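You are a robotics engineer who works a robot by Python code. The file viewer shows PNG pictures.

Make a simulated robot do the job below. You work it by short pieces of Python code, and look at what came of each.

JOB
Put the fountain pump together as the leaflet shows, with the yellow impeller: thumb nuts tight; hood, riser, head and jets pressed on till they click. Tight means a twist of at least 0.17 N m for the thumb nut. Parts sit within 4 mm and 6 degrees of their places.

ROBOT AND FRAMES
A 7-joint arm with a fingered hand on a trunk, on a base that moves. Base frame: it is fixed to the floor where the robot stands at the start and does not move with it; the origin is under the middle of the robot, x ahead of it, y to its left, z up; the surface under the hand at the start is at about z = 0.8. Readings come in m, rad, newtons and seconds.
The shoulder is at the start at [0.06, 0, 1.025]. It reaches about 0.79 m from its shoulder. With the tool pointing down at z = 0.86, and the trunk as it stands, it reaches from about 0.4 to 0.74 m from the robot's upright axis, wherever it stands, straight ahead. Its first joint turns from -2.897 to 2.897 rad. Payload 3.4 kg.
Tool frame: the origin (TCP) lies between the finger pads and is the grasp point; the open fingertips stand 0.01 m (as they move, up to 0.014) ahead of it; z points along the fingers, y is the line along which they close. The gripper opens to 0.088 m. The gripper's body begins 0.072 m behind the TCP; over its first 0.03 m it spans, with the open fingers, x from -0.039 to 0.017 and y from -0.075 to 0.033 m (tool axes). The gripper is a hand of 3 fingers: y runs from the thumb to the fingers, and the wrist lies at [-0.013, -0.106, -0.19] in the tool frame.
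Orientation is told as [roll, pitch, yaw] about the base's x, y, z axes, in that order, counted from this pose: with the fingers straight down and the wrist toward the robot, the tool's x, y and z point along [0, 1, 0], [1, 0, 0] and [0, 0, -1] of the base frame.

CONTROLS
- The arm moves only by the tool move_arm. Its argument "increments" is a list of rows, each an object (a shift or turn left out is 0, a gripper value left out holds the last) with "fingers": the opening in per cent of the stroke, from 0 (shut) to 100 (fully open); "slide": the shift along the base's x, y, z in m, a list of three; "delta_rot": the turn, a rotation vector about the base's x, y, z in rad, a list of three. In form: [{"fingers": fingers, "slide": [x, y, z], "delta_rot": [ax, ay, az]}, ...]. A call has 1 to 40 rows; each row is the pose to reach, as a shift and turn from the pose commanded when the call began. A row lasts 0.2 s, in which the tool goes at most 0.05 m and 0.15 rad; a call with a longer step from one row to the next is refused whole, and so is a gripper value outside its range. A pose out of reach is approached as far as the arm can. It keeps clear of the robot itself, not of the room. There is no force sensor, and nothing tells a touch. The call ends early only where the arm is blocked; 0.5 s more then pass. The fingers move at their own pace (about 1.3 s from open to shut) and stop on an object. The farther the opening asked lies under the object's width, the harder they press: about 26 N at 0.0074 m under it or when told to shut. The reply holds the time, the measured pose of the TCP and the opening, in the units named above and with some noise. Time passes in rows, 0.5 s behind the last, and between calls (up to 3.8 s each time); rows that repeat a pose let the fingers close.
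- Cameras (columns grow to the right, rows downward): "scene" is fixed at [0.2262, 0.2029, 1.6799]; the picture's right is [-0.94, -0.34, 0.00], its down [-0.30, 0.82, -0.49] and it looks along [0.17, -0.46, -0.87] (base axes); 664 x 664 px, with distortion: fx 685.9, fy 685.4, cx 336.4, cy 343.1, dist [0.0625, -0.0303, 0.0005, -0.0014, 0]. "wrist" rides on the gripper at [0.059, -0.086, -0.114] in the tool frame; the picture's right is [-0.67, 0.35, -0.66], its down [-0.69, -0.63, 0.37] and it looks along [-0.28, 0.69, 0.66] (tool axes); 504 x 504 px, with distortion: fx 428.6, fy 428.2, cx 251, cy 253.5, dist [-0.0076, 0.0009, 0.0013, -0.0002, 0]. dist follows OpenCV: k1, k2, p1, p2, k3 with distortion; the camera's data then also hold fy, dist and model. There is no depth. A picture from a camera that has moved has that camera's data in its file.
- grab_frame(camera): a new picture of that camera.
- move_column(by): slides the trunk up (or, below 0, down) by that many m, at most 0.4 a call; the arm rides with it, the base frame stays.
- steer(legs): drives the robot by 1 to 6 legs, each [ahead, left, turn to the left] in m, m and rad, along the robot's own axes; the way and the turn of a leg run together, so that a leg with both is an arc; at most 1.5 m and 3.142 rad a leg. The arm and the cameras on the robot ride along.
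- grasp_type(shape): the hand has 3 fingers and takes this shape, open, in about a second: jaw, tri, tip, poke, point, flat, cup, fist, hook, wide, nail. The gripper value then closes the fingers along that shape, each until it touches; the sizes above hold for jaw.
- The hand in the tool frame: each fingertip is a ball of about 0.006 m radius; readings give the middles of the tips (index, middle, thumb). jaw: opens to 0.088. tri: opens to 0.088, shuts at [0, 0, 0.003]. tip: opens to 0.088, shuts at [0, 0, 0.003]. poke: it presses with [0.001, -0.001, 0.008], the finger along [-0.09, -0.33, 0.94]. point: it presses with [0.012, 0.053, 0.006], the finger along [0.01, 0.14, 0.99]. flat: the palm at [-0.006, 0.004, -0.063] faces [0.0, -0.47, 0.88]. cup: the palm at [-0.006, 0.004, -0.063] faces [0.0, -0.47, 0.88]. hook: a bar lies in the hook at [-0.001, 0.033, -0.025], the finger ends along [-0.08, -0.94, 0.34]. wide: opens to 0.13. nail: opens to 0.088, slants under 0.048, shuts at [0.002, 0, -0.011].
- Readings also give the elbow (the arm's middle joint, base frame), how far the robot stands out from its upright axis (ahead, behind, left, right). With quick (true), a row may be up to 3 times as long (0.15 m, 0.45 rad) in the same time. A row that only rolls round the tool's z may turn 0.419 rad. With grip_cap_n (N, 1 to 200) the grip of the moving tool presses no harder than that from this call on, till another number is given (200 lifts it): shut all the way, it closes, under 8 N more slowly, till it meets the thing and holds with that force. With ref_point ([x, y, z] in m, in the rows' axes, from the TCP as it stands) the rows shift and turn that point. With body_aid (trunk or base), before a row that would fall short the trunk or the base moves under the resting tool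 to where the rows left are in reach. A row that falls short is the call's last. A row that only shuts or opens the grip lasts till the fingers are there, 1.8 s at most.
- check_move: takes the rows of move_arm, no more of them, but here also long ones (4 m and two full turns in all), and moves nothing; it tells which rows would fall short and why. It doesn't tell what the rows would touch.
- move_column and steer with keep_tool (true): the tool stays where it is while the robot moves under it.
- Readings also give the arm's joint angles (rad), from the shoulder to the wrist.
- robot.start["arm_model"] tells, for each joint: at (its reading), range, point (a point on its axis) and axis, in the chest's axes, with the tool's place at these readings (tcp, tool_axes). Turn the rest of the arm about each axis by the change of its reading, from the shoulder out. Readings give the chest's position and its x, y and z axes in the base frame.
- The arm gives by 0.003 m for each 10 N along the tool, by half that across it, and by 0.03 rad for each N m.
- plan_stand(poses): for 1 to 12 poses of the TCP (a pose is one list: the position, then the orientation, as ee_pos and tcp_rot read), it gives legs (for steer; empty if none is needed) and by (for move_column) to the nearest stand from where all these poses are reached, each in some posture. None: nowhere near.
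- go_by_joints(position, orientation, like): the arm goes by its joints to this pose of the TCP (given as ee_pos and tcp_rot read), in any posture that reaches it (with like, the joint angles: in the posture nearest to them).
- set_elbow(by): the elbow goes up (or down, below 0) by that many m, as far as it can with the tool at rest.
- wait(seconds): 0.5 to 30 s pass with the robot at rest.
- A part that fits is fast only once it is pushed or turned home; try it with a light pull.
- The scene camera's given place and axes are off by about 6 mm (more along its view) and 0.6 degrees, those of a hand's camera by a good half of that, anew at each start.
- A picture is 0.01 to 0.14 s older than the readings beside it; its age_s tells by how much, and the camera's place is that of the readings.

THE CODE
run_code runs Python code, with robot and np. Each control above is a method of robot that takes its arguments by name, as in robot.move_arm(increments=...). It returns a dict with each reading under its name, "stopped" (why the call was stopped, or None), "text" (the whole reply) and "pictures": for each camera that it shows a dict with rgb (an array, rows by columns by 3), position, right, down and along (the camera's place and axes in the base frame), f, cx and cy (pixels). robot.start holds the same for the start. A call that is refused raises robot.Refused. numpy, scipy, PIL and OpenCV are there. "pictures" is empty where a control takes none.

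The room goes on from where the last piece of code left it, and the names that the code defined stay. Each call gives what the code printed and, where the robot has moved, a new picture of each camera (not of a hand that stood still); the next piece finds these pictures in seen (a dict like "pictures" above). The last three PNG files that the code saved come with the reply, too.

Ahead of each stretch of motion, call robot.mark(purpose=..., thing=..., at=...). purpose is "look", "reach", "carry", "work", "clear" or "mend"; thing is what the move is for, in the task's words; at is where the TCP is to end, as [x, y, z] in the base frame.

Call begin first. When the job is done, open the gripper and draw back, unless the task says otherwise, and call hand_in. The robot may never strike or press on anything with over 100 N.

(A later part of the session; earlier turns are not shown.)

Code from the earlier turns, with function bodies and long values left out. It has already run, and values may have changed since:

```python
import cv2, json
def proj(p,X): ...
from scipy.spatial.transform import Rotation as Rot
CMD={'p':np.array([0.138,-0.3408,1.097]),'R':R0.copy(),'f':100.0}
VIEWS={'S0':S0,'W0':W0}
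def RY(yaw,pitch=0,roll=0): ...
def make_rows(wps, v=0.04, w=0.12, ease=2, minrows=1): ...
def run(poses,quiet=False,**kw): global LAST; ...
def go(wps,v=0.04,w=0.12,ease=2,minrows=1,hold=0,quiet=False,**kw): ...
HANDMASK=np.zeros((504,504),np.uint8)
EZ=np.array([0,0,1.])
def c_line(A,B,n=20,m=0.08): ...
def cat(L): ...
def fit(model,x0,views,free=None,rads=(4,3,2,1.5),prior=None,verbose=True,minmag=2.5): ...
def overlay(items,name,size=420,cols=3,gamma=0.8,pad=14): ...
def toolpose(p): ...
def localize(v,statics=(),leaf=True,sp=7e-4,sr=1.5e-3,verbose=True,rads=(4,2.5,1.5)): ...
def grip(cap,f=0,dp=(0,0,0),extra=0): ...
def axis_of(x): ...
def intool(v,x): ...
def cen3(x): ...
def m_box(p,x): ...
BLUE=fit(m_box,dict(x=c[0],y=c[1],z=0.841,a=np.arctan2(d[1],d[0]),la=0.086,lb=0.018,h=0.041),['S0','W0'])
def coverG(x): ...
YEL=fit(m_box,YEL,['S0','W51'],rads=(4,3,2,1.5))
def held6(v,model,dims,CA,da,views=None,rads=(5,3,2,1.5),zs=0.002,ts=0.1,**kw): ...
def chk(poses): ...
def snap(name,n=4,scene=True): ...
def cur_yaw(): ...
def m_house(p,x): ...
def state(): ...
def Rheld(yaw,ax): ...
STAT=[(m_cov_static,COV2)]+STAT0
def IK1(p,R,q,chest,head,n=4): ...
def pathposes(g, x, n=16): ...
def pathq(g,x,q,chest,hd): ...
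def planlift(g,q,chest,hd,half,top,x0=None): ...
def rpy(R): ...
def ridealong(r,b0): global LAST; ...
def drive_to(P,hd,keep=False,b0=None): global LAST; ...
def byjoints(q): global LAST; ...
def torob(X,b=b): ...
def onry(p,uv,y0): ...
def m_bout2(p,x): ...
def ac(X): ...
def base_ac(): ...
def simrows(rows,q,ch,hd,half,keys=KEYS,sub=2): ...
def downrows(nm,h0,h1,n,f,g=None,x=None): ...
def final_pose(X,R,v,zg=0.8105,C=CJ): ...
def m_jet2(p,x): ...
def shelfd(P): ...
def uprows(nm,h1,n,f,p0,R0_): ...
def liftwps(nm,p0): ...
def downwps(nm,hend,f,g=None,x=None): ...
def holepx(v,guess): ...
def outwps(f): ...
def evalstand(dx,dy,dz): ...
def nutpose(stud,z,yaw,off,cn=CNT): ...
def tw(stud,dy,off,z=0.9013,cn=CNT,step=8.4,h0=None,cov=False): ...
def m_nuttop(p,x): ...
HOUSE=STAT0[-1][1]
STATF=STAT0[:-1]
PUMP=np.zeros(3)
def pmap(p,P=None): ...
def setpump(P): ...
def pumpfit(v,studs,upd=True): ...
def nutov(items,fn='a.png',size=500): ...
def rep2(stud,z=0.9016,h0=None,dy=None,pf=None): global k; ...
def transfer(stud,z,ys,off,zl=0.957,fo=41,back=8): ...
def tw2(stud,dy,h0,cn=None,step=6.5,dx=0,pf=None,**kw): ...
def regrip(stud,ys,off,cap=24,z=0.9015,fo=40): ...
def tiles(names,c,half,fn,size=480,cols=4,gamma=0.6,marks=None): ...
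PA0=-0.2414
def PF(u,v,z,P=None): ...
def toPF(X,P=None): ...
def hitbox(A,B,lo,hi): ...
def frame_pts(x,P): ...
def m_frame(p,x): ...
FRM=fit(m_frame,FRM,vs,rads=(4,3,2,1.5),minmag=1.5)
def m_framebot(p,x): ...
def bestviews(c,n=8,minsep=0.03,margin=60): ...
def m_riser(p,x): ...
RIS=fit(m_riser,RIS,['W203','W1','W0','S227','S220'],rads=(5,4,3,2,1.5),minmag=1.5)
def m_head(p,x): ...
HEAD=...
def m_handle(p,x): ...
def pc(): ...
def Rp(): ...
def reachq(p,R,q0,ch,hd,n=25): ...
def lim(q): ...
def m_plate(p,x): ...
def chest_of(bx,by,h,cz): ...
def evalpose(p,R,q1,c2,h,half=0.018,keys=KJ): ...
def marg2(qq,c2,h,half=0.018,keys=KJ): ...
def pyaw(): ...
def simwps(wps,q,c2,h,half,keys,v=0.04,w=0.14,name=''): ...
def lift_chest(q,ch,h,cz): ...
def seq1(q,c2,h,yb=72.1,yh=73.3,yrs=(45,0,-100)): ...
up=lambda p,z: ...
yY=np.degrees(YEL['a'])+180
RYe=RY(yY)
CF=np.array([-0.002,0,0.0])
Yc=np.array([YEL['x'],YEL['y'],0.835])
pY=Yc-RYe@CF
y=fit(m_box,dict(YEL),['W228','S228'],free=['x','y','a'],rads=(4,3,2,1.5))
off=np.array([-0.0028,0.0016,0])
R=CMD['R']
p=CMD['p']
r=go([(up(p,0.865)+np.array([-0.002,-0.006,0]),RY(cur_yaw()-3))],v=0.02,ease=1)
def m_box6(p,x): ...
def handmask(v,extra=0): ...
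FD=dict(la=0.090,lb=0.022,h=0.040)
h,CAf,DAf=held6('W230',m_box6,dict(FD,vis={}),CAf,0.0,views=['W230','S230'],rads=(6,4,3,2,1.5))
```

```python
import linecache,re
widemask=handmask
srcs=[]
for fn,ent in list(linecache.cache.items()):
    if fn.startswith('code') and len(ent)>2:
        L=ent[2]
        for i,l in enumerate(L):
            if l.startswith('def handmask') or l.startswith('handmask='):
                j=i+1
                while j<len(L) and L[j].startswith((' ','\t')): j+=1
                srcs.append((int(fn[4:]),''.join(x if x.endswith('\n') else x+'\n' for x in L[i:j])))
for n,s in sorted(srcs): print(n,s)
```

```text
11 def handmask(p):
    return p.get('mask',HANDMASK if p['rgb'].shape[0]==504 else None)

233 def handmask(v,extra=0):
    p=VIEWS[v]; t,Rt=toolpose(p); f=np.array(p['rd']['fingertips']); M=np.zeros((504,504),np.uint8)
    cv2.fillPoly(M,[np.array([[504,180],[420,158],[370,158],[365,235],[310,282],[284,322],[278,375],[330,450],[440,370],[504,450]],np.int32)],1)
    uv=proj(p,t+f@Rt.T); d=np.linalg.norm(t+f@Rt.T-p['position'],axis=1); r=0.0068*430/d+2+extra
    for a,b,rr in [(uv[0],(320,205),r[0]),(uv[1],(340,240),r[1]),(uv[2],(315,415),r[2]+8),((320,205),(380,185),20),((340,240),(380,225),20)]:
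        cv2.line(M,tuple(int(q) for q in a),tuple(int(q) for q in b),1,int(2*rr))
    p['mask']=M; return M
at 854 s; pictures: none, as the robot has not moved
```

```python
def handmask(p):
    return p.get('mask',HANDMASK if p['rgb'].shape[0]==504 else None)
STATF=[s for s in STATF if s[1] is not YEL and not (s[0] is m_box and abs(s[1]['x']-0.4617)<1e-3)]+[(m_head,HEAD)]
print(len(STATF))
STAT=[STAT[0]]+STATF+[(m_house,HOUSE)]
localize('W230',STATF)
h,CAf,DAf=held6('W230',m_box6,dict(FD,vis={}),CAf,0.0,views=['W230','S230'],rads=(6,4,3,2,1.5))
overlay([('W230',m_box6,h),('S230',m_box6,h)],'a.png',size=600)
```

```text
6
W230 leaf 0 edges 12 med 0.29 corr [-1.3  0.4 -0.6  0.3  1.1  0. ] sd [0.38 0.26 0.63] tool [0.4576 0.0442 0.8632] tool-cmd mm [-3.1 -0.9 -1.8] deg [-0.22  0.04 -0.06]
{'x': (0.4577, 0.0001), 'y': (0.0423, 0.0), 'z': (0.8689, 0.0002), 'tx': (-0.0305, 0.0015), 'ty': (-0.0059, 0.0017), 'a': (0.9148, 0.001)} n 143 med 0.22
in tool (array([-0.0012, -0.0015, -0.0057]), array([ 0.0191, -0.0264, -0.9995])) da deg -0.83
at 854 s; pictures: a.png
```

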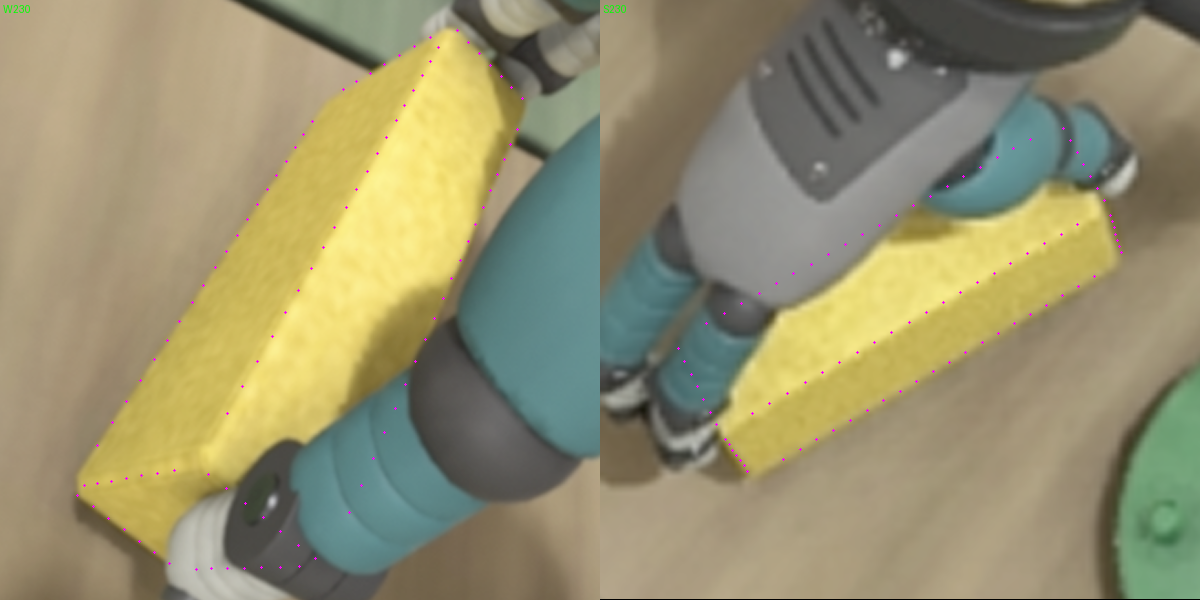

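```python
def placepose(top,yaw,CA,DA):
    R=Rheld(yaw-np.degrees(DA),CA[1]); return np.array(top)-R@CA[0],R
V1=(FRM['v0']-FRM['w']+FRM['vd']+FRM['wd']/2)/2; V2=(FRM['vd']-FRM['wd']/2+FRM['v1']+FRM['w'])/2; print(V1,V2)
pumpfit('S230',['FL','BL','BR','FR'])
pt,Rt_=placepose(PF(0,V1,0.848+0.006+0.040),pyaw(),CAf,DAf)
off=np.array([-0.001,0.001,0])
wps=[(np.array([0.44,-0.04,0.93]),RY(42)),(np.array([0.395,-0.22,0.985]),RY(15)),(np.array([0.357,-0.375,0.985]),RY(-8)),(up(pt-off,0.945),Rt_),(pt-off,Rt_)]
q,ch,hd=state(); simwps(wps,q,ch,hd,0.05,('leaf','pump','riser','head','hood'),v=0.045)
rows=make_rows(wps[:-1],v=0.045,w=0.14)
r=go(wps,v=0.042,w=0.14,ease=3)
snap('231'); k=232; widemask('W231')
def statics(): return [STAT[0]]+STATF+[(m_house,HOUSE)]
localize('W231',statics(),sp=5e-4,sr=1e-3)
h,CAf,DAf=held6('W231',m_box6,dict(FD,vis={}),CAf,DAf,views=['W231'],rads=(4,3,2,1.5))
def boxerr(h,v,H):
    c=cen3(h); b=c-H*axis_of(h); print('top uvz',np.round(1000*(toPF(c)-[0,v,0]),1),'bottom',np.round(1000*(toPF(b)-[0,v,0]),1),'yaw err',round((np.degrees(h['a'])-pyaw()+90)%180-90,2),'tilt',np.round(np.degrees([h['tx'],h['ty']]),1)); return b-PF(0,v,b[2])
e=boxerr(h,V1,0.04)
overlay([('W231',m_box6,h),('W231',m_frame,FRM),('S231',m_box6,h)],'a.png',size=600)
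```

```text
-0.08291526318690276 -0.11115770844124293
S230 pump [-4.2   0.47  1.3 ] res [-0.03 -0.1  -0.11  0.08  0.11 -0.21  0.02  0.23  0.01]
 14 {'arm': (97, 'pump', 14), 'body': (44, 'pump', 14), 'fing': (7, 'pump', 14)} lim 0.57 q6 0.71 step 0.11 [ 0.27  0.11 -0.63  1.92  0.72  0.81 -1.21]
t 857.4 ee [0.3485, -0.4098, 0.8888] rot [  1.1   1.5 -11.6] w 0.0913 cmd [ 0.3506 -0.4107  0.8883] stopped None q [0.291, 0.099, -0.599, 1.927, 0.71, 0.808, -1.201]
W231 leaf 42 edges 99 med 0.51 corr [ 1.  -0.3 -0.5  1.1  1.4  0.6] sd [0.07 0.06 0.08] tool [ 0.3491 -0.4108  0.8894] tool-cmd mm [-1.5 -0.   1. ] deg [0.06 0.17 0.16]
{'x': (0.3474, 0.0001), 'y': (-0.4119, 0.0001), 'z': (0.8953, 0.0003), 'tx': (0.0324, 0.0046), 'ty': (0.0338, 0.0016), 'a': (-0.2187, 0.0013)} n 70 med 0.23
in tool (array([-0.0013, -0.0016, -0.0059]), array([ 0.0591, -0.0047, -0.9982])) da deg -1.02
top uvz [ -0.4  -1.2 895.3] bottom [ -1.3  -2.8 855.3] yaw err -0.01 tilt [1.9 1.9]
at 857 s; pictures: scene, wrist, a.png
```

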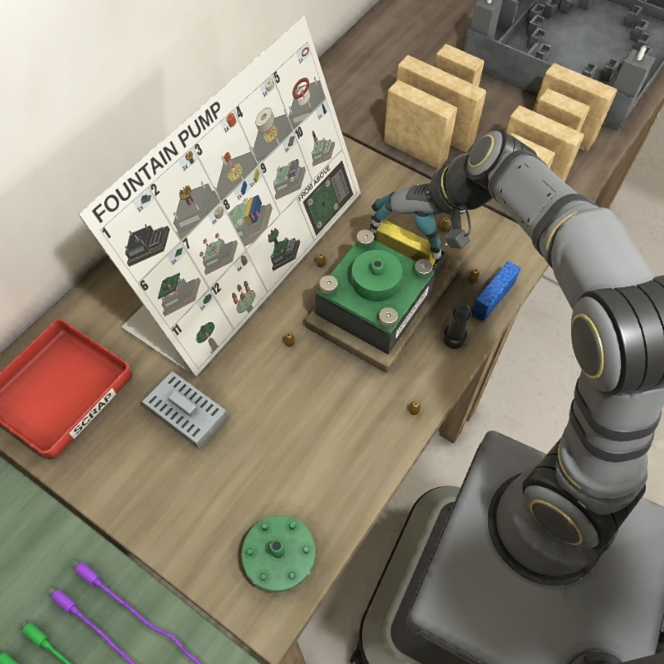

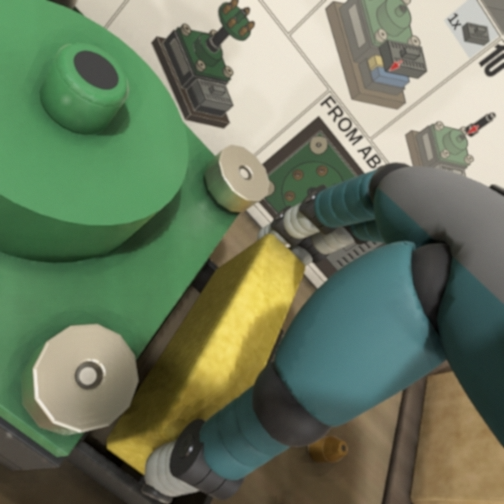

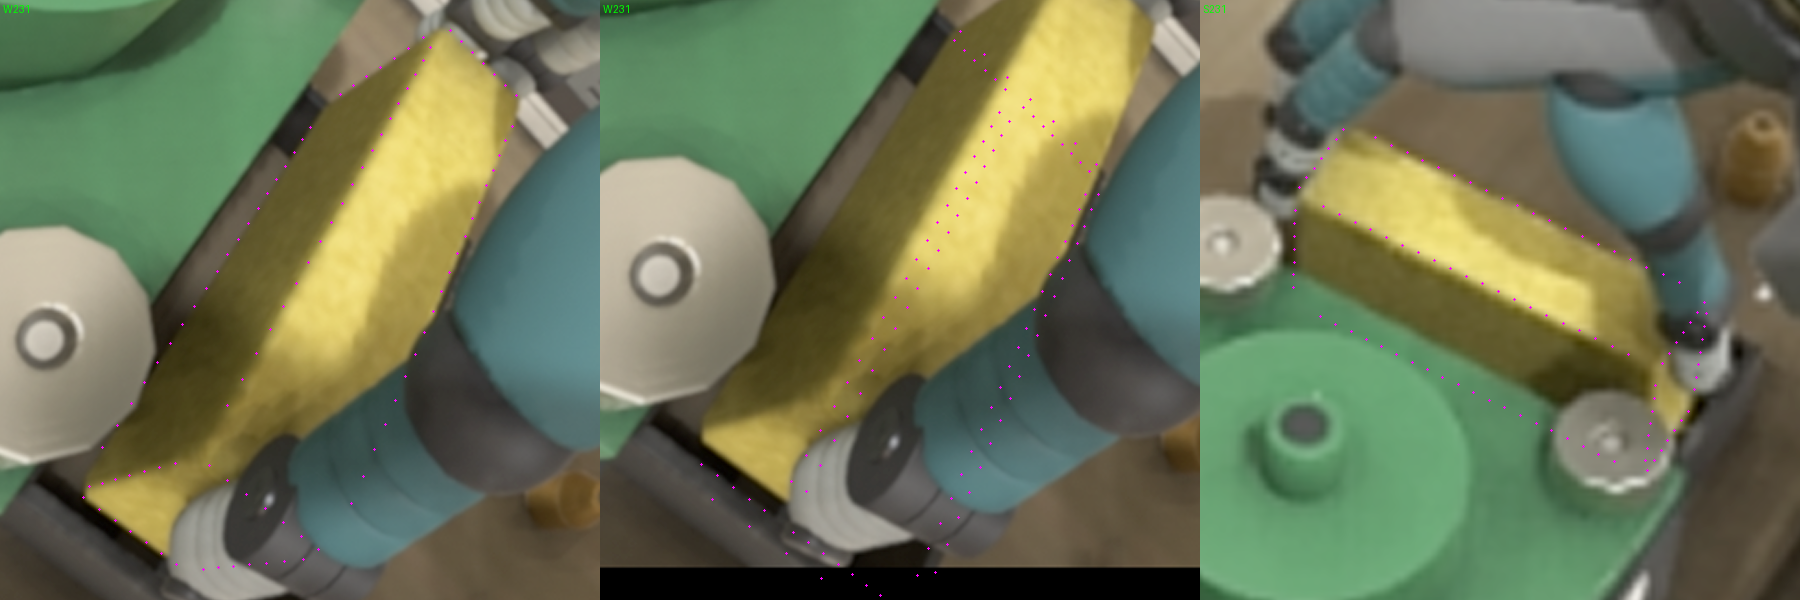

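```python
def m_foam(p,x):
    X,T=cat(m_box6(p,x)); key=('o',id(p))
    if key not in x['vis']:
        A=toPF(X); B=np.tile(toPF(p['position']),(len(A),1)); ok=~hitbox(A,B,(-0.063,-0.063,0.8),(0.063,0.063,0.8885))
        for su in (-1,1): ok&=~hitbox(A,B,(su*0.048-0.013,-0.0615,0.8),(su*0.048+0.013,-0.035,0.903))
        for lo,hi in x.get('occ',[]): ok&=~hitbox(A,B,lo,hi)
        x['vis'][key]=ok
    ok=x['vis'][key]; return [(X[ok],T[ok])]
h,CAf,DAf=held6('W231',m_foam,dict(FD,vis={}),CAf,DAf,views=['W231','S231'],rads=(4,3,2,1.5)); e=boxerr(h,V1,0.04)
overlay([('W231',m_foam,h),('S231',m_foam,h)],'a.png',size=800)
```

```text
{'x': (0.3474, 0.0001), 'y': (-0.4121, 0.0001), 'z': (0.8947, 0.0002), 'tx': (0.0295, 0.0037), 'ty': (0.0334, 0.0015), 'a': (-0.218, 0.0012)} n 118 med 0.21
in tool (array([-0.0015, -0.0016, -0.0054]), array([ 0.0581, -0.0074, -0.9983])) da deg -0.98
top uvz [ -0.3  -1.4 894.7] bottom [ -1.2  -3.  854.8] yaw err 0.04 tilt [1.7 1.9]
at 857 s; pictures: a.png
```

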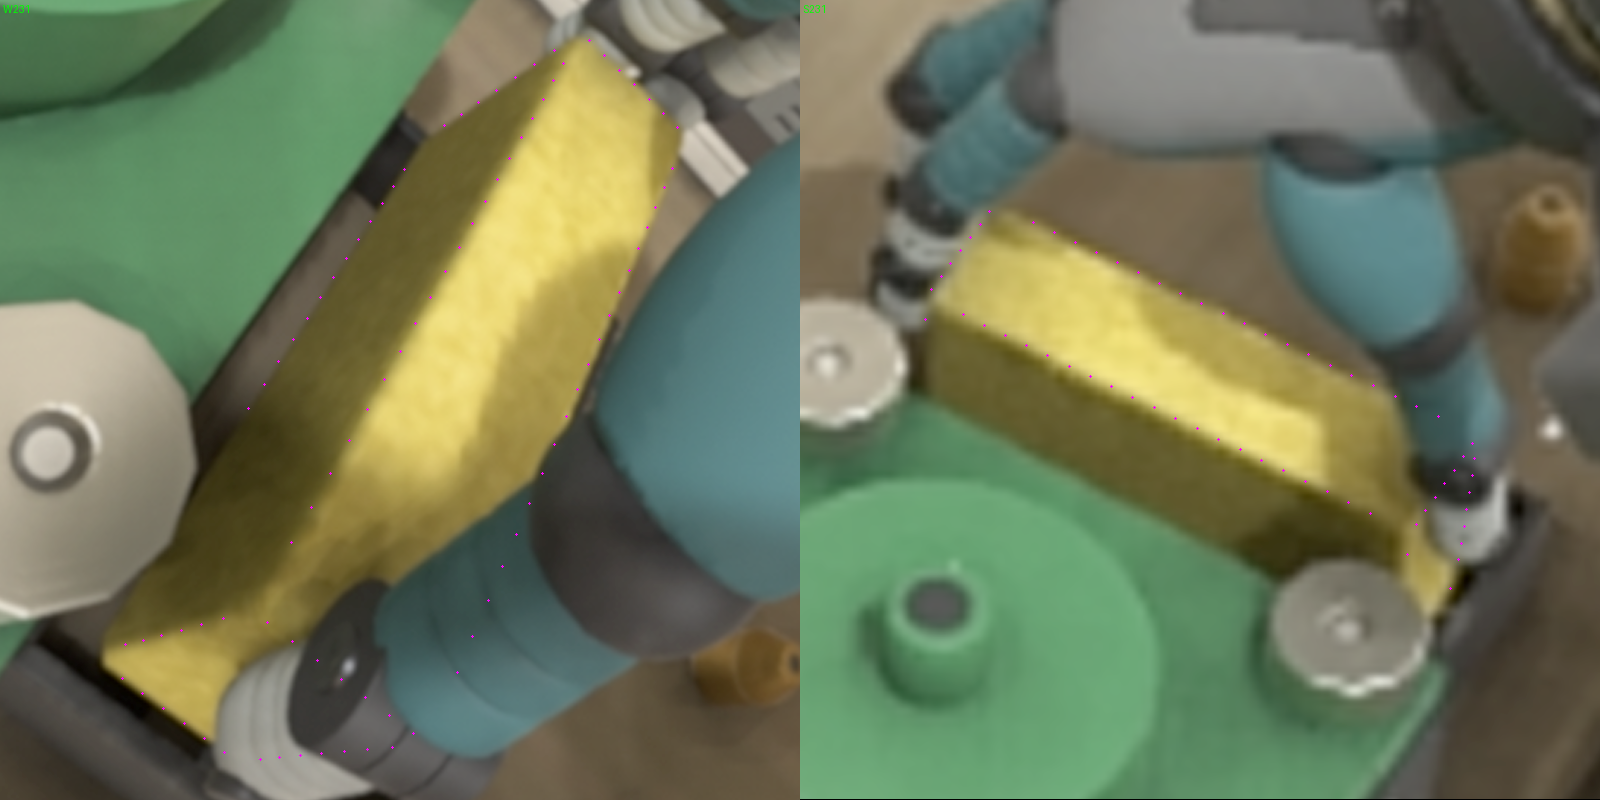

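```python
def offnow(v): return toolpose(VIEWS[v])[0]-CMD['p']
def foamlook(v_,CA,DA,occ=[]):
    global k
    kk=str(k); k+=1; snap(kk); widemask('W'+kk); localize('W'+kk,statics(),sp=5e-4,sr=1e-3)
    h,CA,DA=held6('W'+kk,m_foam,dict(FD,vis={},occ=occ),CA,DA,views=['W'+kk,'S'+kk],rads=(4,3,2,1.5)); e=boxerr(h,v_,0.04)
    overlay([('W'+kk,m_foam,h),('S'+kk,m_foam,h)],'a.png',size=600); return h,CA,DA,e,'W'+kk
off=offnow('W231')+np.array([0,-0.0004,0])
CAm=(CAf[0],np.array([0.05,-0.012,-0.9987]))
pt,Rt_=placepose(PF(0,V1,0.848+0.002+0.040),pyaw(),CAm,DAf)
r=go([(pt-off,Rt_)],v=0.004,w=0.03,ease=1,quiet=True)
h,CAf,DAf,e,vw=foamlook(V1,CAf,DAf)
```

```text
W232 leaf 46 edges 105 med 0.52 corr [ 1.1 -0.9 -0.2  2.3  2.3  2.7] sd [0.07 0.06 0.07] tool [ 0.349  -0.4086  0.8849] tool-cmd mm [-2.3  0.3  1.3] deg [-0.08  0.3   0.1 ]
{'x': (0.347, 0.0001), 'y': (-0.4101, 0.0001), 'z': (0.89, 0.0002), 'tx': (0.0017, 0.0043), 'ty': (0.0138, 0.0037), 'a': (-0.2135, 0.0013)} n 98 med 0.26
in tool (array([-0.0017, -0.0018, -0.0051]), array([ 0.061 , -0.0178, -0.998 ])) da deg -0.8
top uvz [ -1.1   0.4 890. ] bottom [ -1.1  -0.1 850. ] yaw err 0.29 tilt [0.1 0.8]
at 858 s; pictures: scene, wrist, a.png
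```

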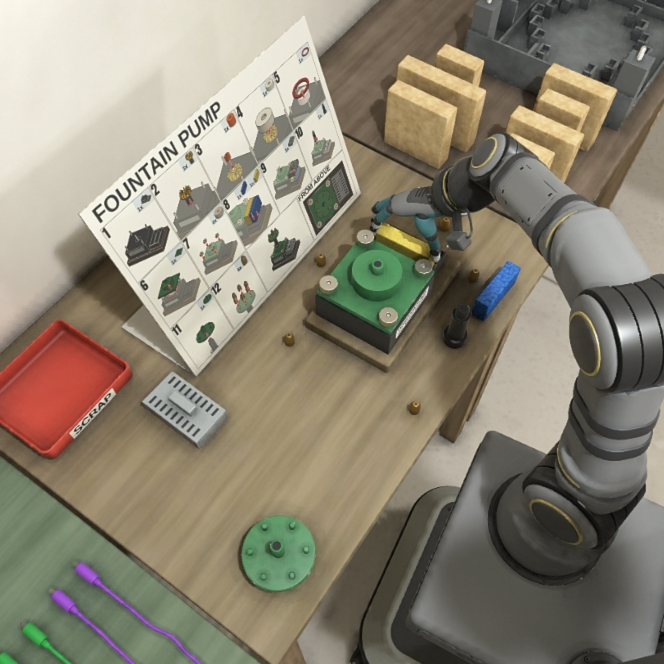

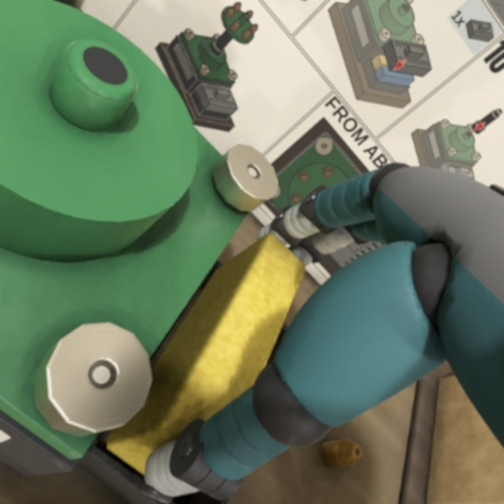

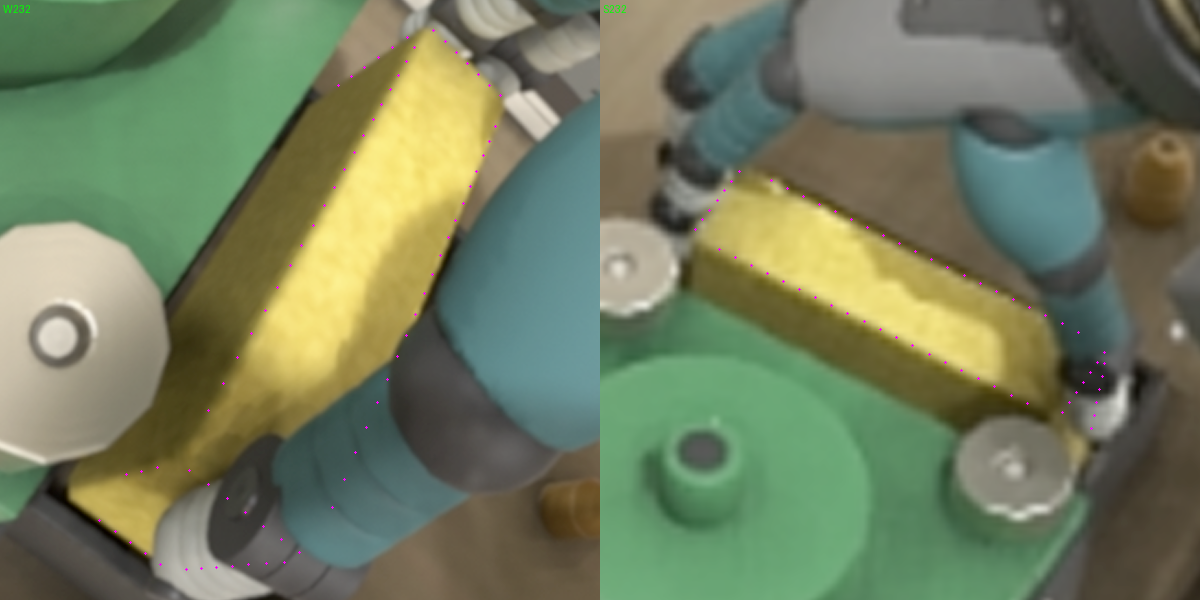

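```python
U=lambda: PF(1,0,0)-PF(0,0,0); Vv=lambda: PF(0,1,0)-PF(0,0,0)
p=CMD['p']+U()*0.0008
r=go([(p-EZ*0.003,),(p-EZ*0.0248,)],v=0.005,ease=1,quiet=True)
OCCF=[((-0.05,-0.1266,0.8),(0.05,-0.0673,0.848))]
h,CAf,DAf,e,vw=foamlook(V1,CAf,DAf,OCCF)
```

```text
W233 leaf 28 edges 67 med 0.61 corr [ 0.6 -0.2 -1.5  1.   4.2  0.5] sd [0.09 0.09 0.09] tool [ 0.3487 -0.4092  0.8607] tool-cmd mm [-3.5 -0.2  1.9] deg [-0.    0.16  0.04]
{'x': (0.3475, 0.0004), 'y': (-0.4132, 0.0007), 'z': (0.8632, 0.0014), 'tx': (-0.0702, 0.032), 'ty': (0.0332, 0.0264), 'a': (-0.1491, 0.0185)} n 53 med 0.25
in tool (array([-0.004 , -0.0004, -0.0026]), array([ 0.0672, -0.0898, -0.9937])) da deg 2.95
top uvz [ -0.   -2.5 863.2] bottom [  3.   -3.2 823.3] yaw err 3.99 tilt [-4.   1.9]
at 860 s; pictures: scene, wrist, a.png
```

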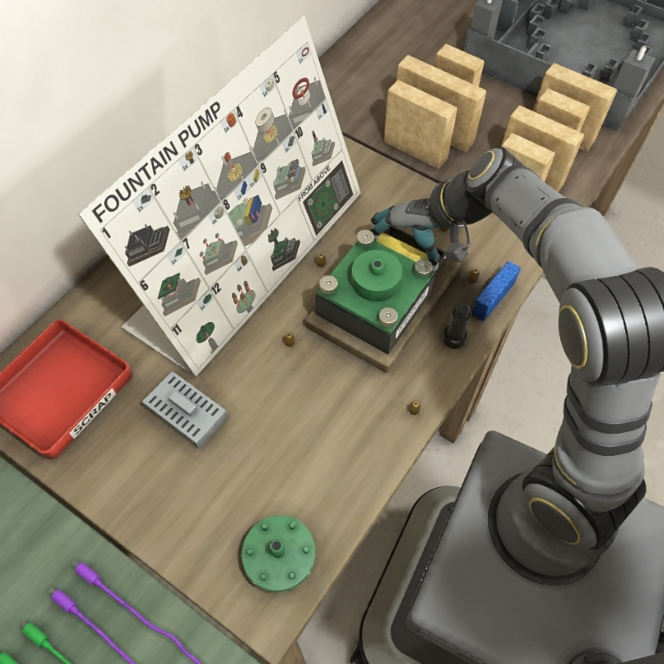

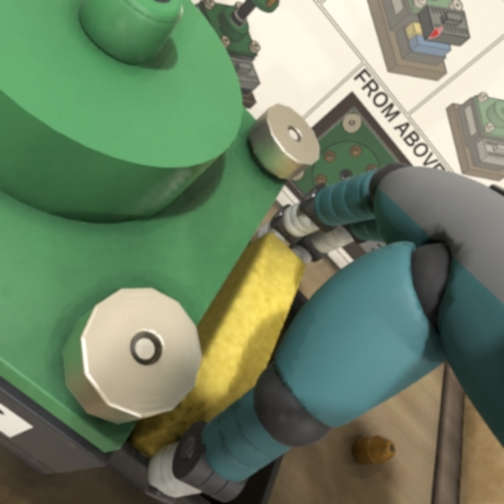

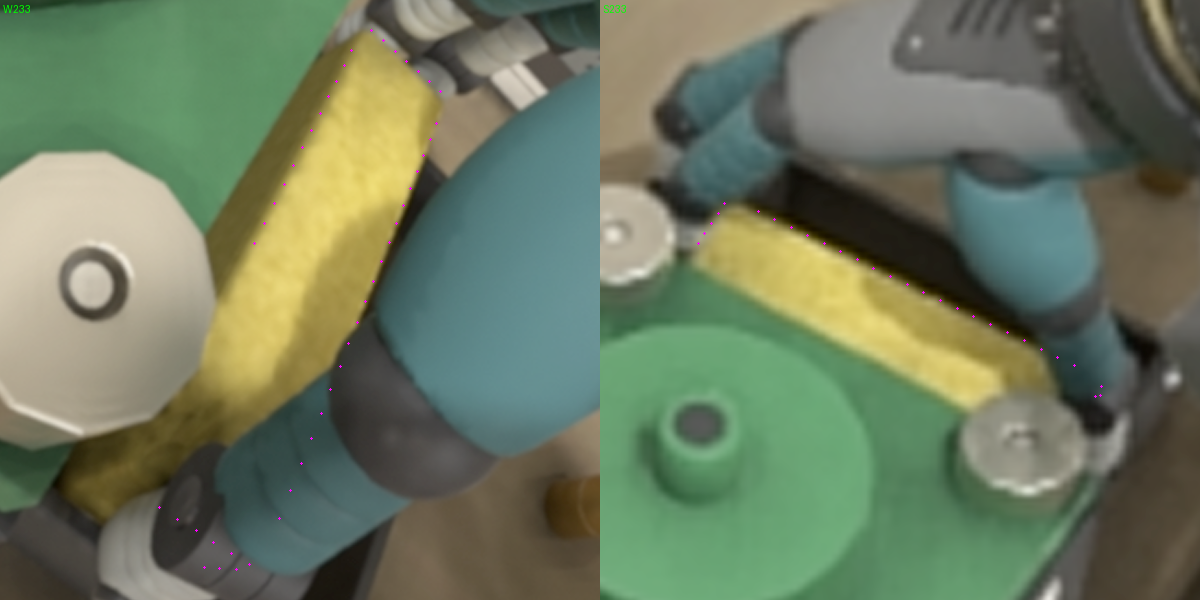

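```python
BLUE.update(z=0.841,h=0.040,la=0.090,lb=0.022)
yB=np.degrees(BLUE['a'])+180; RB=RY(yB); Bc=np.array([BLUE['x'],BLUE['y'],0.8345]); pB=Bc-RB@np.array([-0.002,0,0]); off=np.array([-0.002,0.0,0])
p=CMD['p']; R=CMD['R']
wps=[(up(p,0.895),RY(-11),82),(np.array([0.31,-0.425,0.925]),RY(10),82),(up(pB-off,0.89)+np.array([0.01,0,0]),RY(yB-6),82),(up(pB-off,0.86),RB,82),(pB-off,RB,80)]
q,ch,hd=state(); simwps(wps,q,ch,hd,0.058,('leaf','pump','riser','foams'),v=0.04)
sv=dict(CMD); CMD['f']=82; rows=[(p-EZ*0.0005,R,82),(p,R,82)]+make_rows(wps,v=0.04,w=0.14,ease=2); CMD.update(sv)
chk([(a,b) for a,b,c in rows])
```

```text
13 {'arm': (87, 'pump', 1), 'body': (37, 'pump', 1), 'fing': (4, 'pump', 1)} lim 0.22 q6 0.79 step 0.18 [ 0.69  0.5  -0.58  1.65  0.55  1.69 -2.77]
    every row is in reach
at 860 s; pictures: scene, wrist
```

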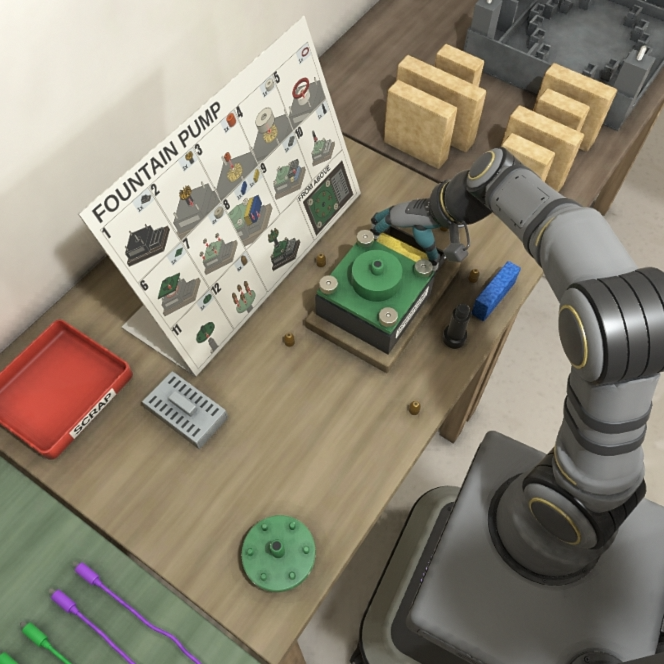

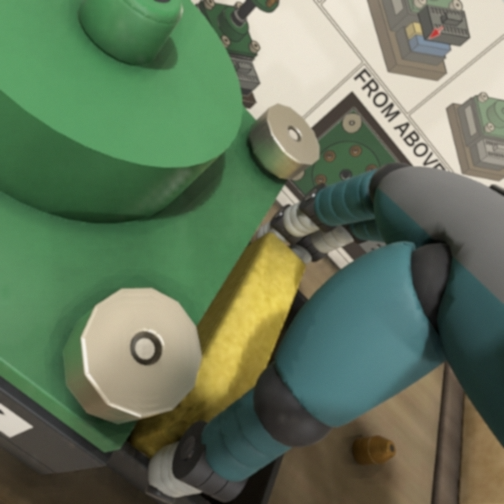

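```python
robot.mark(purpose='clear',thing='yellow foam',at=[float(a) for a in up(p,0.9)])
wps[0]=(up(p,0.895)-Vv()*0.004,RY(-11),82)
sv=dict(CMD); CMD['f']=82; rows=make_rows(wps,v=0.036,w=0.14,ease=2); CMD.update(sv)
r=run([(p-EZ*0.0006,R,82),(p-EZ*0.0006,R,82)],quiet=True); print(r['fingertips'])
robot.mark(purpose='reach',thing='blue foam',at=[float(a) for a in pB])
r=run(rows); print(r['fingertips'])
kk=str(k); k+=1; snap(kk); widemask('W'+kk); localize('W'+kk,statics()+[(m_riser,RIS)])
b_=fit(m_box,dict(BLUE),['W'+kk,'S'+kk],free=['x','y','a'],rads=(4,3,2,1.5)); print(intool('W'+kk,b_)[0])
YS=dict(FD,vis={},occ=OCCF,x=PF(0,V1,0)[0],y=PF(0,V1,0)[1],z=0.865,a=PA0+PUMP[2])
overlay([('W'+kk,m_box,b_),('S'+kk,m_box,b_),('S'+kk,m_foam,YS)],'a.png',size=600)
```

```text
[[0.0053, 0.0589, -0.0024], [-0.0099, 0.0593, -0.0016], [-0.0002, -0.0592, -0.0032]]
t 864.9 ee [0.1989, -0.4158, 0.8377] rot [-0.2 -0.1 71.8] w 0.1043 cmd [ 0.2023 -0.4179  0.8345] stopped None q [0.719, 0.475, -0.538, 1.66, 0.531, 1.677, -2.759]
[[0.0058, 0.0558, -0.0017], [-0.0093, 0.0573, -0.001], [0.0001, -0.0546, -0.0029]]
W234 leaf 0 edges 297 med 0.41 corr [ 0.8  0.   2.  -1.9 -0.1 -2.8] sd [0.15 0.11 0.21] tool [ 0.2014 -0.4149  0.8362] tool-cmd mm [-0.9  2.9  1.7] deg [ 0.17 -0.09 -0.13]
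{'x': (0.2026, 0.0), 'y': (-0.4178, 0.0001), 'a': (-1.8874, 0.0012)} n 164 med 0.4
[-0.0021 -0.0023 -0.0048]
at 865 s; pictures: scene, wrist, a.png
```

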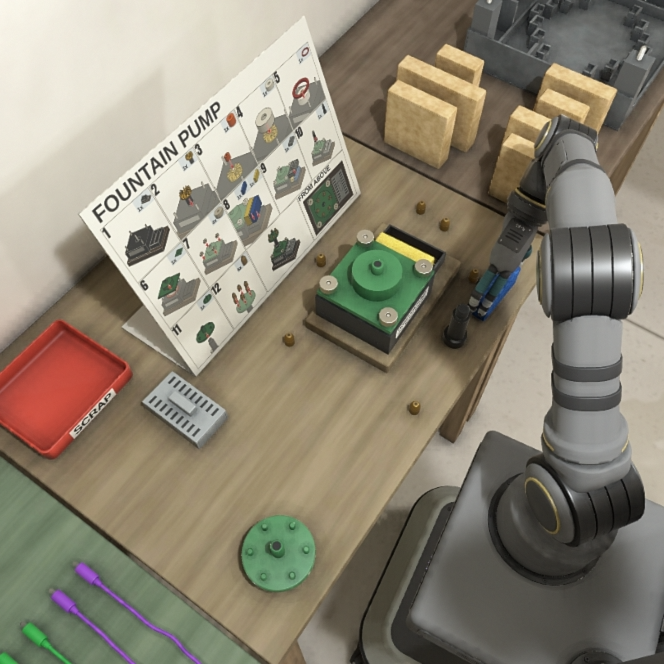

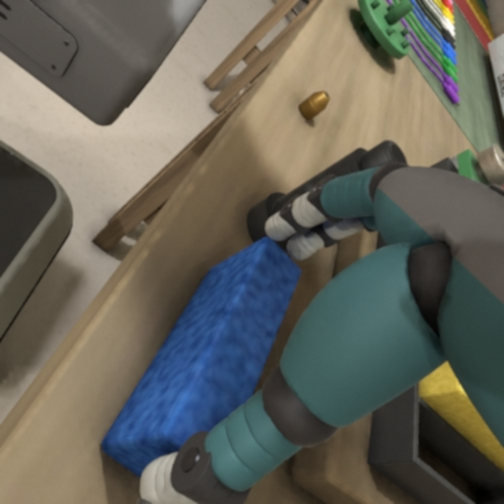

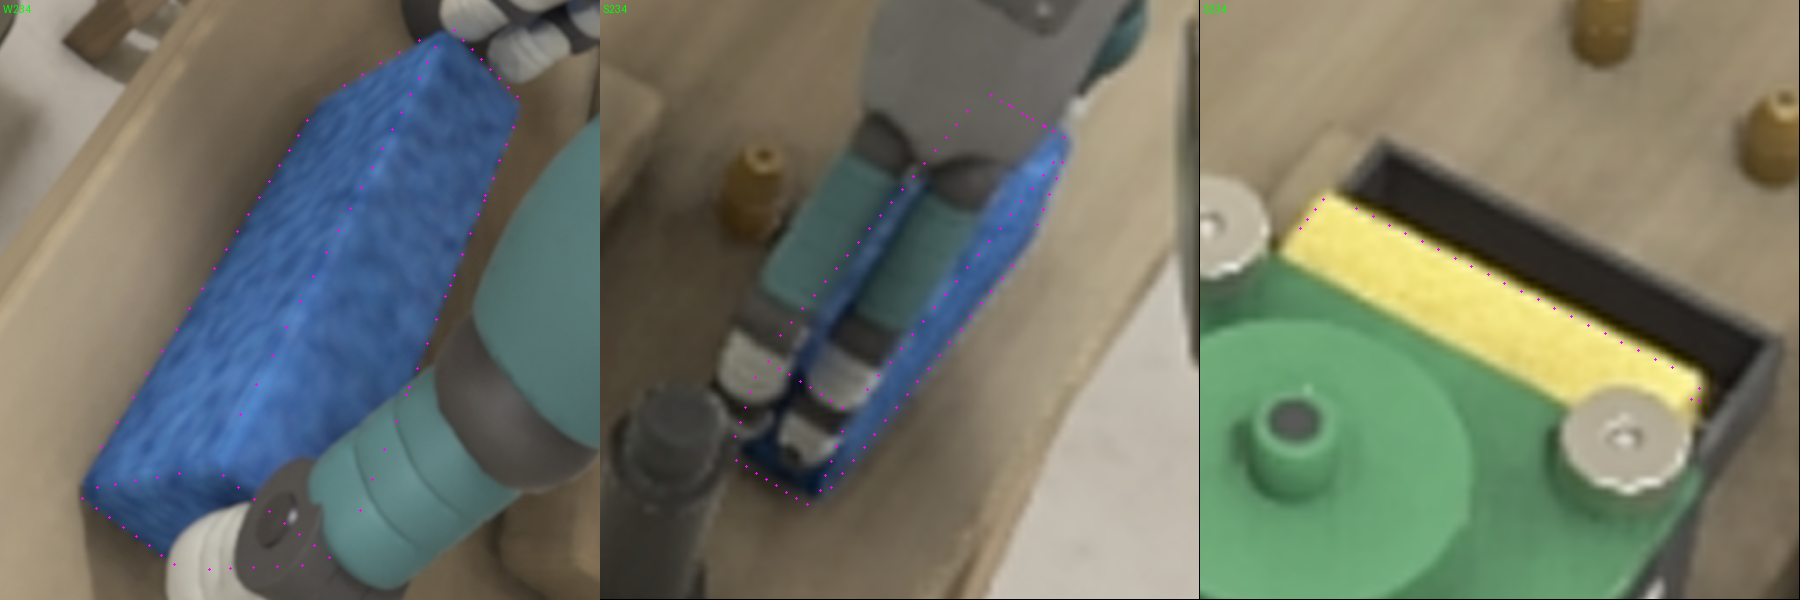

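```python
R=CMD['R']; r=grip(10,dp=R@np.array([0,-0.0015,0.002]),extra=2)
robot.mark(purpose='carry',thing='blue foam',at=[float(a) for a in PF(0,V2,0.859)])
CAf=(np.array([-0.002,-0.001,-0.0062]),np.array([0.0,-0.015,-1.0])); DAf=np.radians(-0.3)
pt,Rt_=placepose(PF(0,V2-0.0005,0.848+0.007+0.040),pyaw(),CAf,DAf); off=np.array([-0.0015,0.001,0.001]); p=CMD['p']
wps=[(up(p,0.875),RY(yB-4)),(np.array([0.26,-0.432,0.925]),RY(30)),(up(pt-off,0.925)-U()*0.012,RY(-9)),(up(pt-off,0.908),Rt_),(pt-off,Rt_)]
q,ch,hd=state(); simwps(wps,q,ch,hd,0.05,('leaf','pump','riser','foams'),v=0.03)
r=go(wps,v=0.028,w=0.14,ease=2); print(r['fingertips'])
OCCY=[((-0.046,V1-0.0115,0.8),(0.046,V1+0.0115,0.8655))]
kk=str(k); k+=1; snap(kk); widemask('W'+kk); localize('W'+kk,statics(),sp=5e-4,sr=1e-3)
h,CAf,DAf=held6('W'+kk,m_foam,dict(FD,vis={},occ=OCCY),CAf,DAf,views=['W'+kk,'S'+kk],rads=(7,5,3,2,1.5)); e=boxerr(h,V2,0.04); vw='W'+kk
overlay([('W'+kk,m_foam,h),('S'+kk,m_foam,h)],'a.png',size=700)
```

```text
t 866.5 ee [0.1984, -0.4172, 0.8355] rot [-0.2 -0.1 71.8] w 0.0891 cmd [ 0.2018 -0.4193  0.8325] stopped None q [0.726, 0.485, -0.538, 1.651, 0.534, 1.679, -2.763]
tips [[0.0053, 0.0505, 0.0024], [-0.0089, 0.0491, 0.0028], [0.0005, -0.0504, 0.0004]]
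 14 {'arm': (105, 'pump', 14), 'body': (58, 'riser', 1), 'fing': (24, 'riser', 1)} lim 0.25 q6 0.83 step 0.17 [ 0.37  0.16 -0.59  1.87  0.8   0.83 -1.3 ]
t 870.0 ee [0.3422, -0.4373, 0.8884] rot [ -0.3  -0.1 -12.1] w 0.083 cmd [ 0.3447 -0.4381  0.8878] stopped None q [0.344, 0.159, -0.62, 1.876, 0.794, 0.827, -1.304]
[[0.0046, 0.0513, 0.0013], [-0.0089, 0.0491, 0.0028], [0.0014, -0.0505, 0.0013]]
W235 leaf 43 edges 70 med 0.59 corr [ 1.1 -0.3 -0.3  1.2  1.7  0. ] sd [0.12 0.09 0.13] tool [ 0.3432 -0.4387  0.8886] tool-cmd mm [-1.5 -0.6  0.8] deg [-0.26  0.17  0.09]
{'x': (0.3428, 0.0001), 'y': (-0.4416, 0.0001), 'z': (0.8931, 0.0002), 'tx': (0.007, 0.0046), 'ty': (0.0057, 0.0014), 'a': (-0.2109, 0.0016)} n 155 med 0.2
in tool (array([-0.003 ,  0.0002, -0.0045]), array([ 0.002 ,  0.0036, -1.    ])) da deg 0.06
top uvz [  1.6  -3.  893.1] bottom [  1.3  -3.3 853.1] yaw err 0.44 tilt [0.4 0.3]
at 870 s; pictures: scene, wrist, a.png
```

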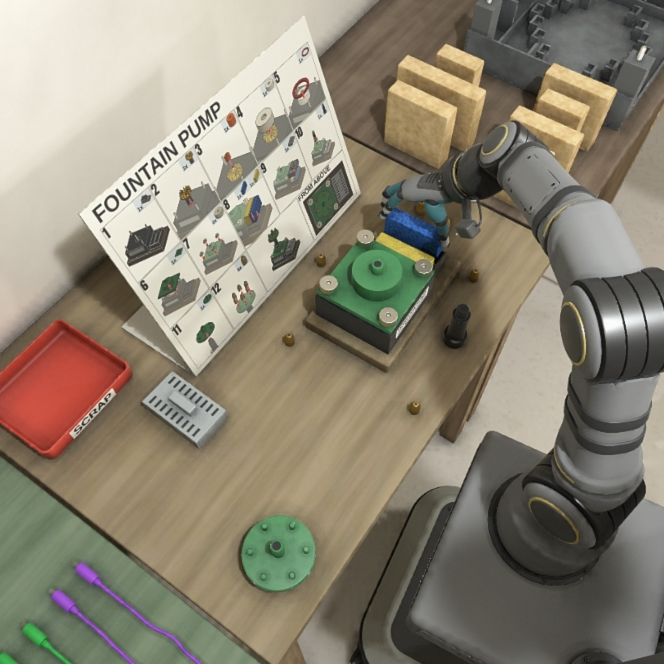

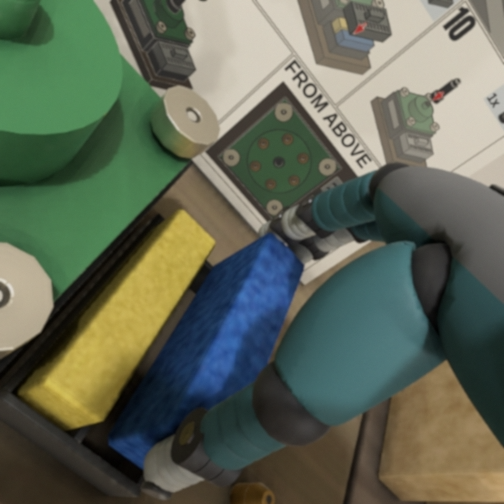

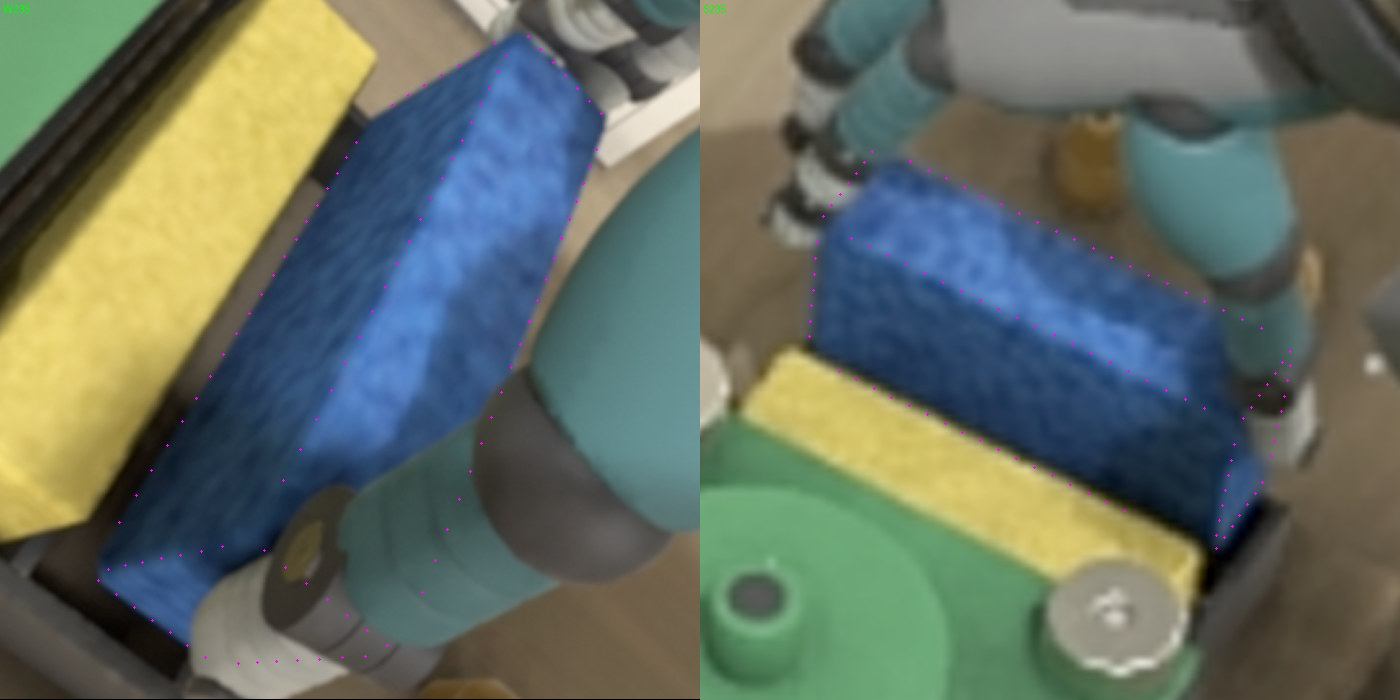

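```python
Rn=Rot.from_rotvec(EZ*np.radians(-0.4)).as_matrix()@CMD['R']
r=go([(CMD['p']-U()*0.0007+Vv()*0.0032-EZ*0.003,Rn)],v=0.004,ease=1,quiet=True)
h,CAf,DAf,e,vw=foamlook(V2,CAf,DAf,OCCY)
eu,ev=e@U(),e@Vv()
if abs(eu)<0.0016 and abs(ev)<0.0012:
    p=CMD['p']-e*0.7+U()*0.0003; dz=h['z']-0.865
    r=go([(p-EZ*0.003,),(p-EZ*(dz+0.0003),)],v=0.005,ease=1,quiet=True)
    h,CA_,DA_,e,vw=foamlook(V2,CAf,DAf,OCCY+OCCF)
```

```text
W236 leaf 41 edges 81 med 0.72 corr [ 0.8  0.1 -1.   0.9  1.7  0.5] sd [0.12 0.09 0.14] tool [ 0.3443 -0.4353  0.886 ] tool-cmd mm [-0.4 -0.5  1.2] deg [-0.33  0.08  0.01]
{'x': (0.344, 0.0001), 'y': (-0.4383, 0.0001), 'z': (0.8905, 0.0002), 'tx': (0.0096, 0.0039), 'ty': (-0.0013, 0.0019), 'a': (-0.2215, 0.0015)} n 138 med 0.27
in tool (array([-0.003 ,  0.0004, -0.0045]), array([-0.0051,  0.0096, -0.9999])) da deg -0.08
top uvz [  2.    0.5 890.5] bottom [  1.6   0.5 850.5] yaw err -0.16 tilt [ 0.5 -0.1]
at 871 s; pictures: scene, wrist, a.png
```

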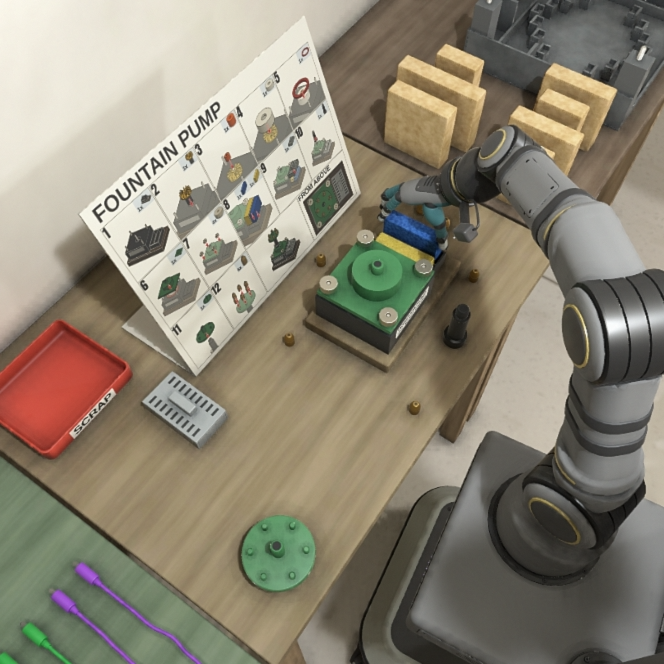

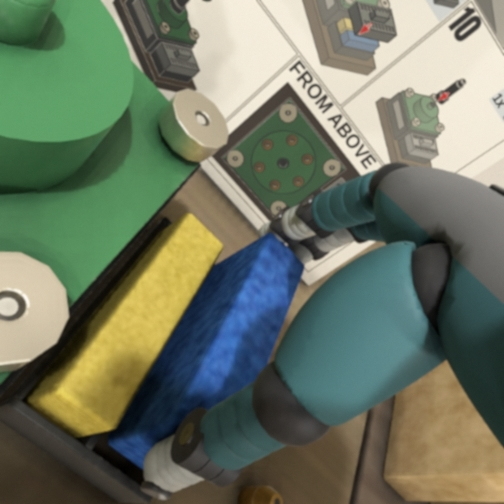

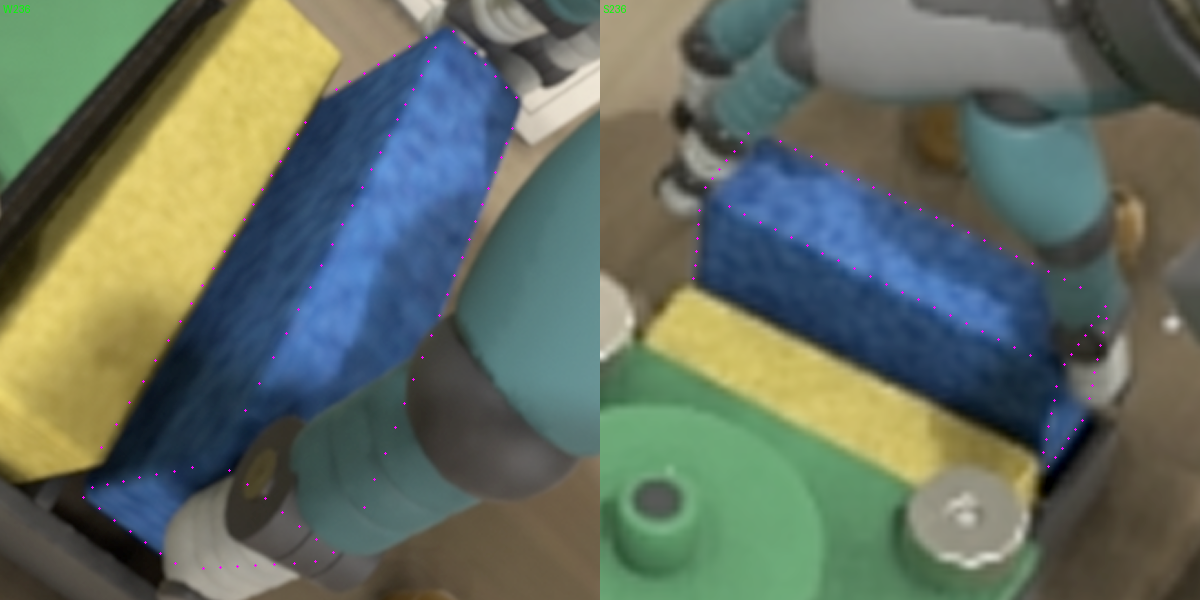

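```python
p=CMD['p']-U()*0.0018-Vv()*0.0003; dz=h['z']-0.865
r=run([(p-EZ*0.0005,CMD['R'],0)]+[(p+U()*0.0006*min(1,i/3)-EZ*z_,CMD['R'],0) for i,z_ in enumerate([0.003,0.007,0.012,0.018,0.023,dz+0.0002])],quiet=True)
h,CA_,DA_,e,vw=foamlook(V2,CAf,DAf,OCCY+OCCF)
```

```text
W237 leaf 23 edges 55 med 0.5 corr [-0.1 -0.5 -0.9  1.2 -0.1 -0.4] sd [0.11 0.08 0.11] tool [ 0.3423 -0.4346  0.8614] tool-cmd mm [-1.1  0.2  2.4] deg [-0.33  0.04  0.01]
{'x': (0.3411, 0.0002), 'y': (-0.4378, 0.0002), 'z': (0.866, 0.0004), 'tx': (0.061, 0.008), 'ty': (-0.0079, 0.0071), 'a': (-0.2437, 0.0041)} n 95 med 0.27
in tool (array([-0.0034, -0.0005, -0.0045]), array([-0.0002,  0.0617, -0.9981])) da deg -1.34
top uvz [ -0.9   0.3 866. ] bottom [ -3.4   0.1 826.1] yaw err -1.43 tilt [ 3.5 -0.5]
at 872 s; pictures: scene, wrist, a.png
```

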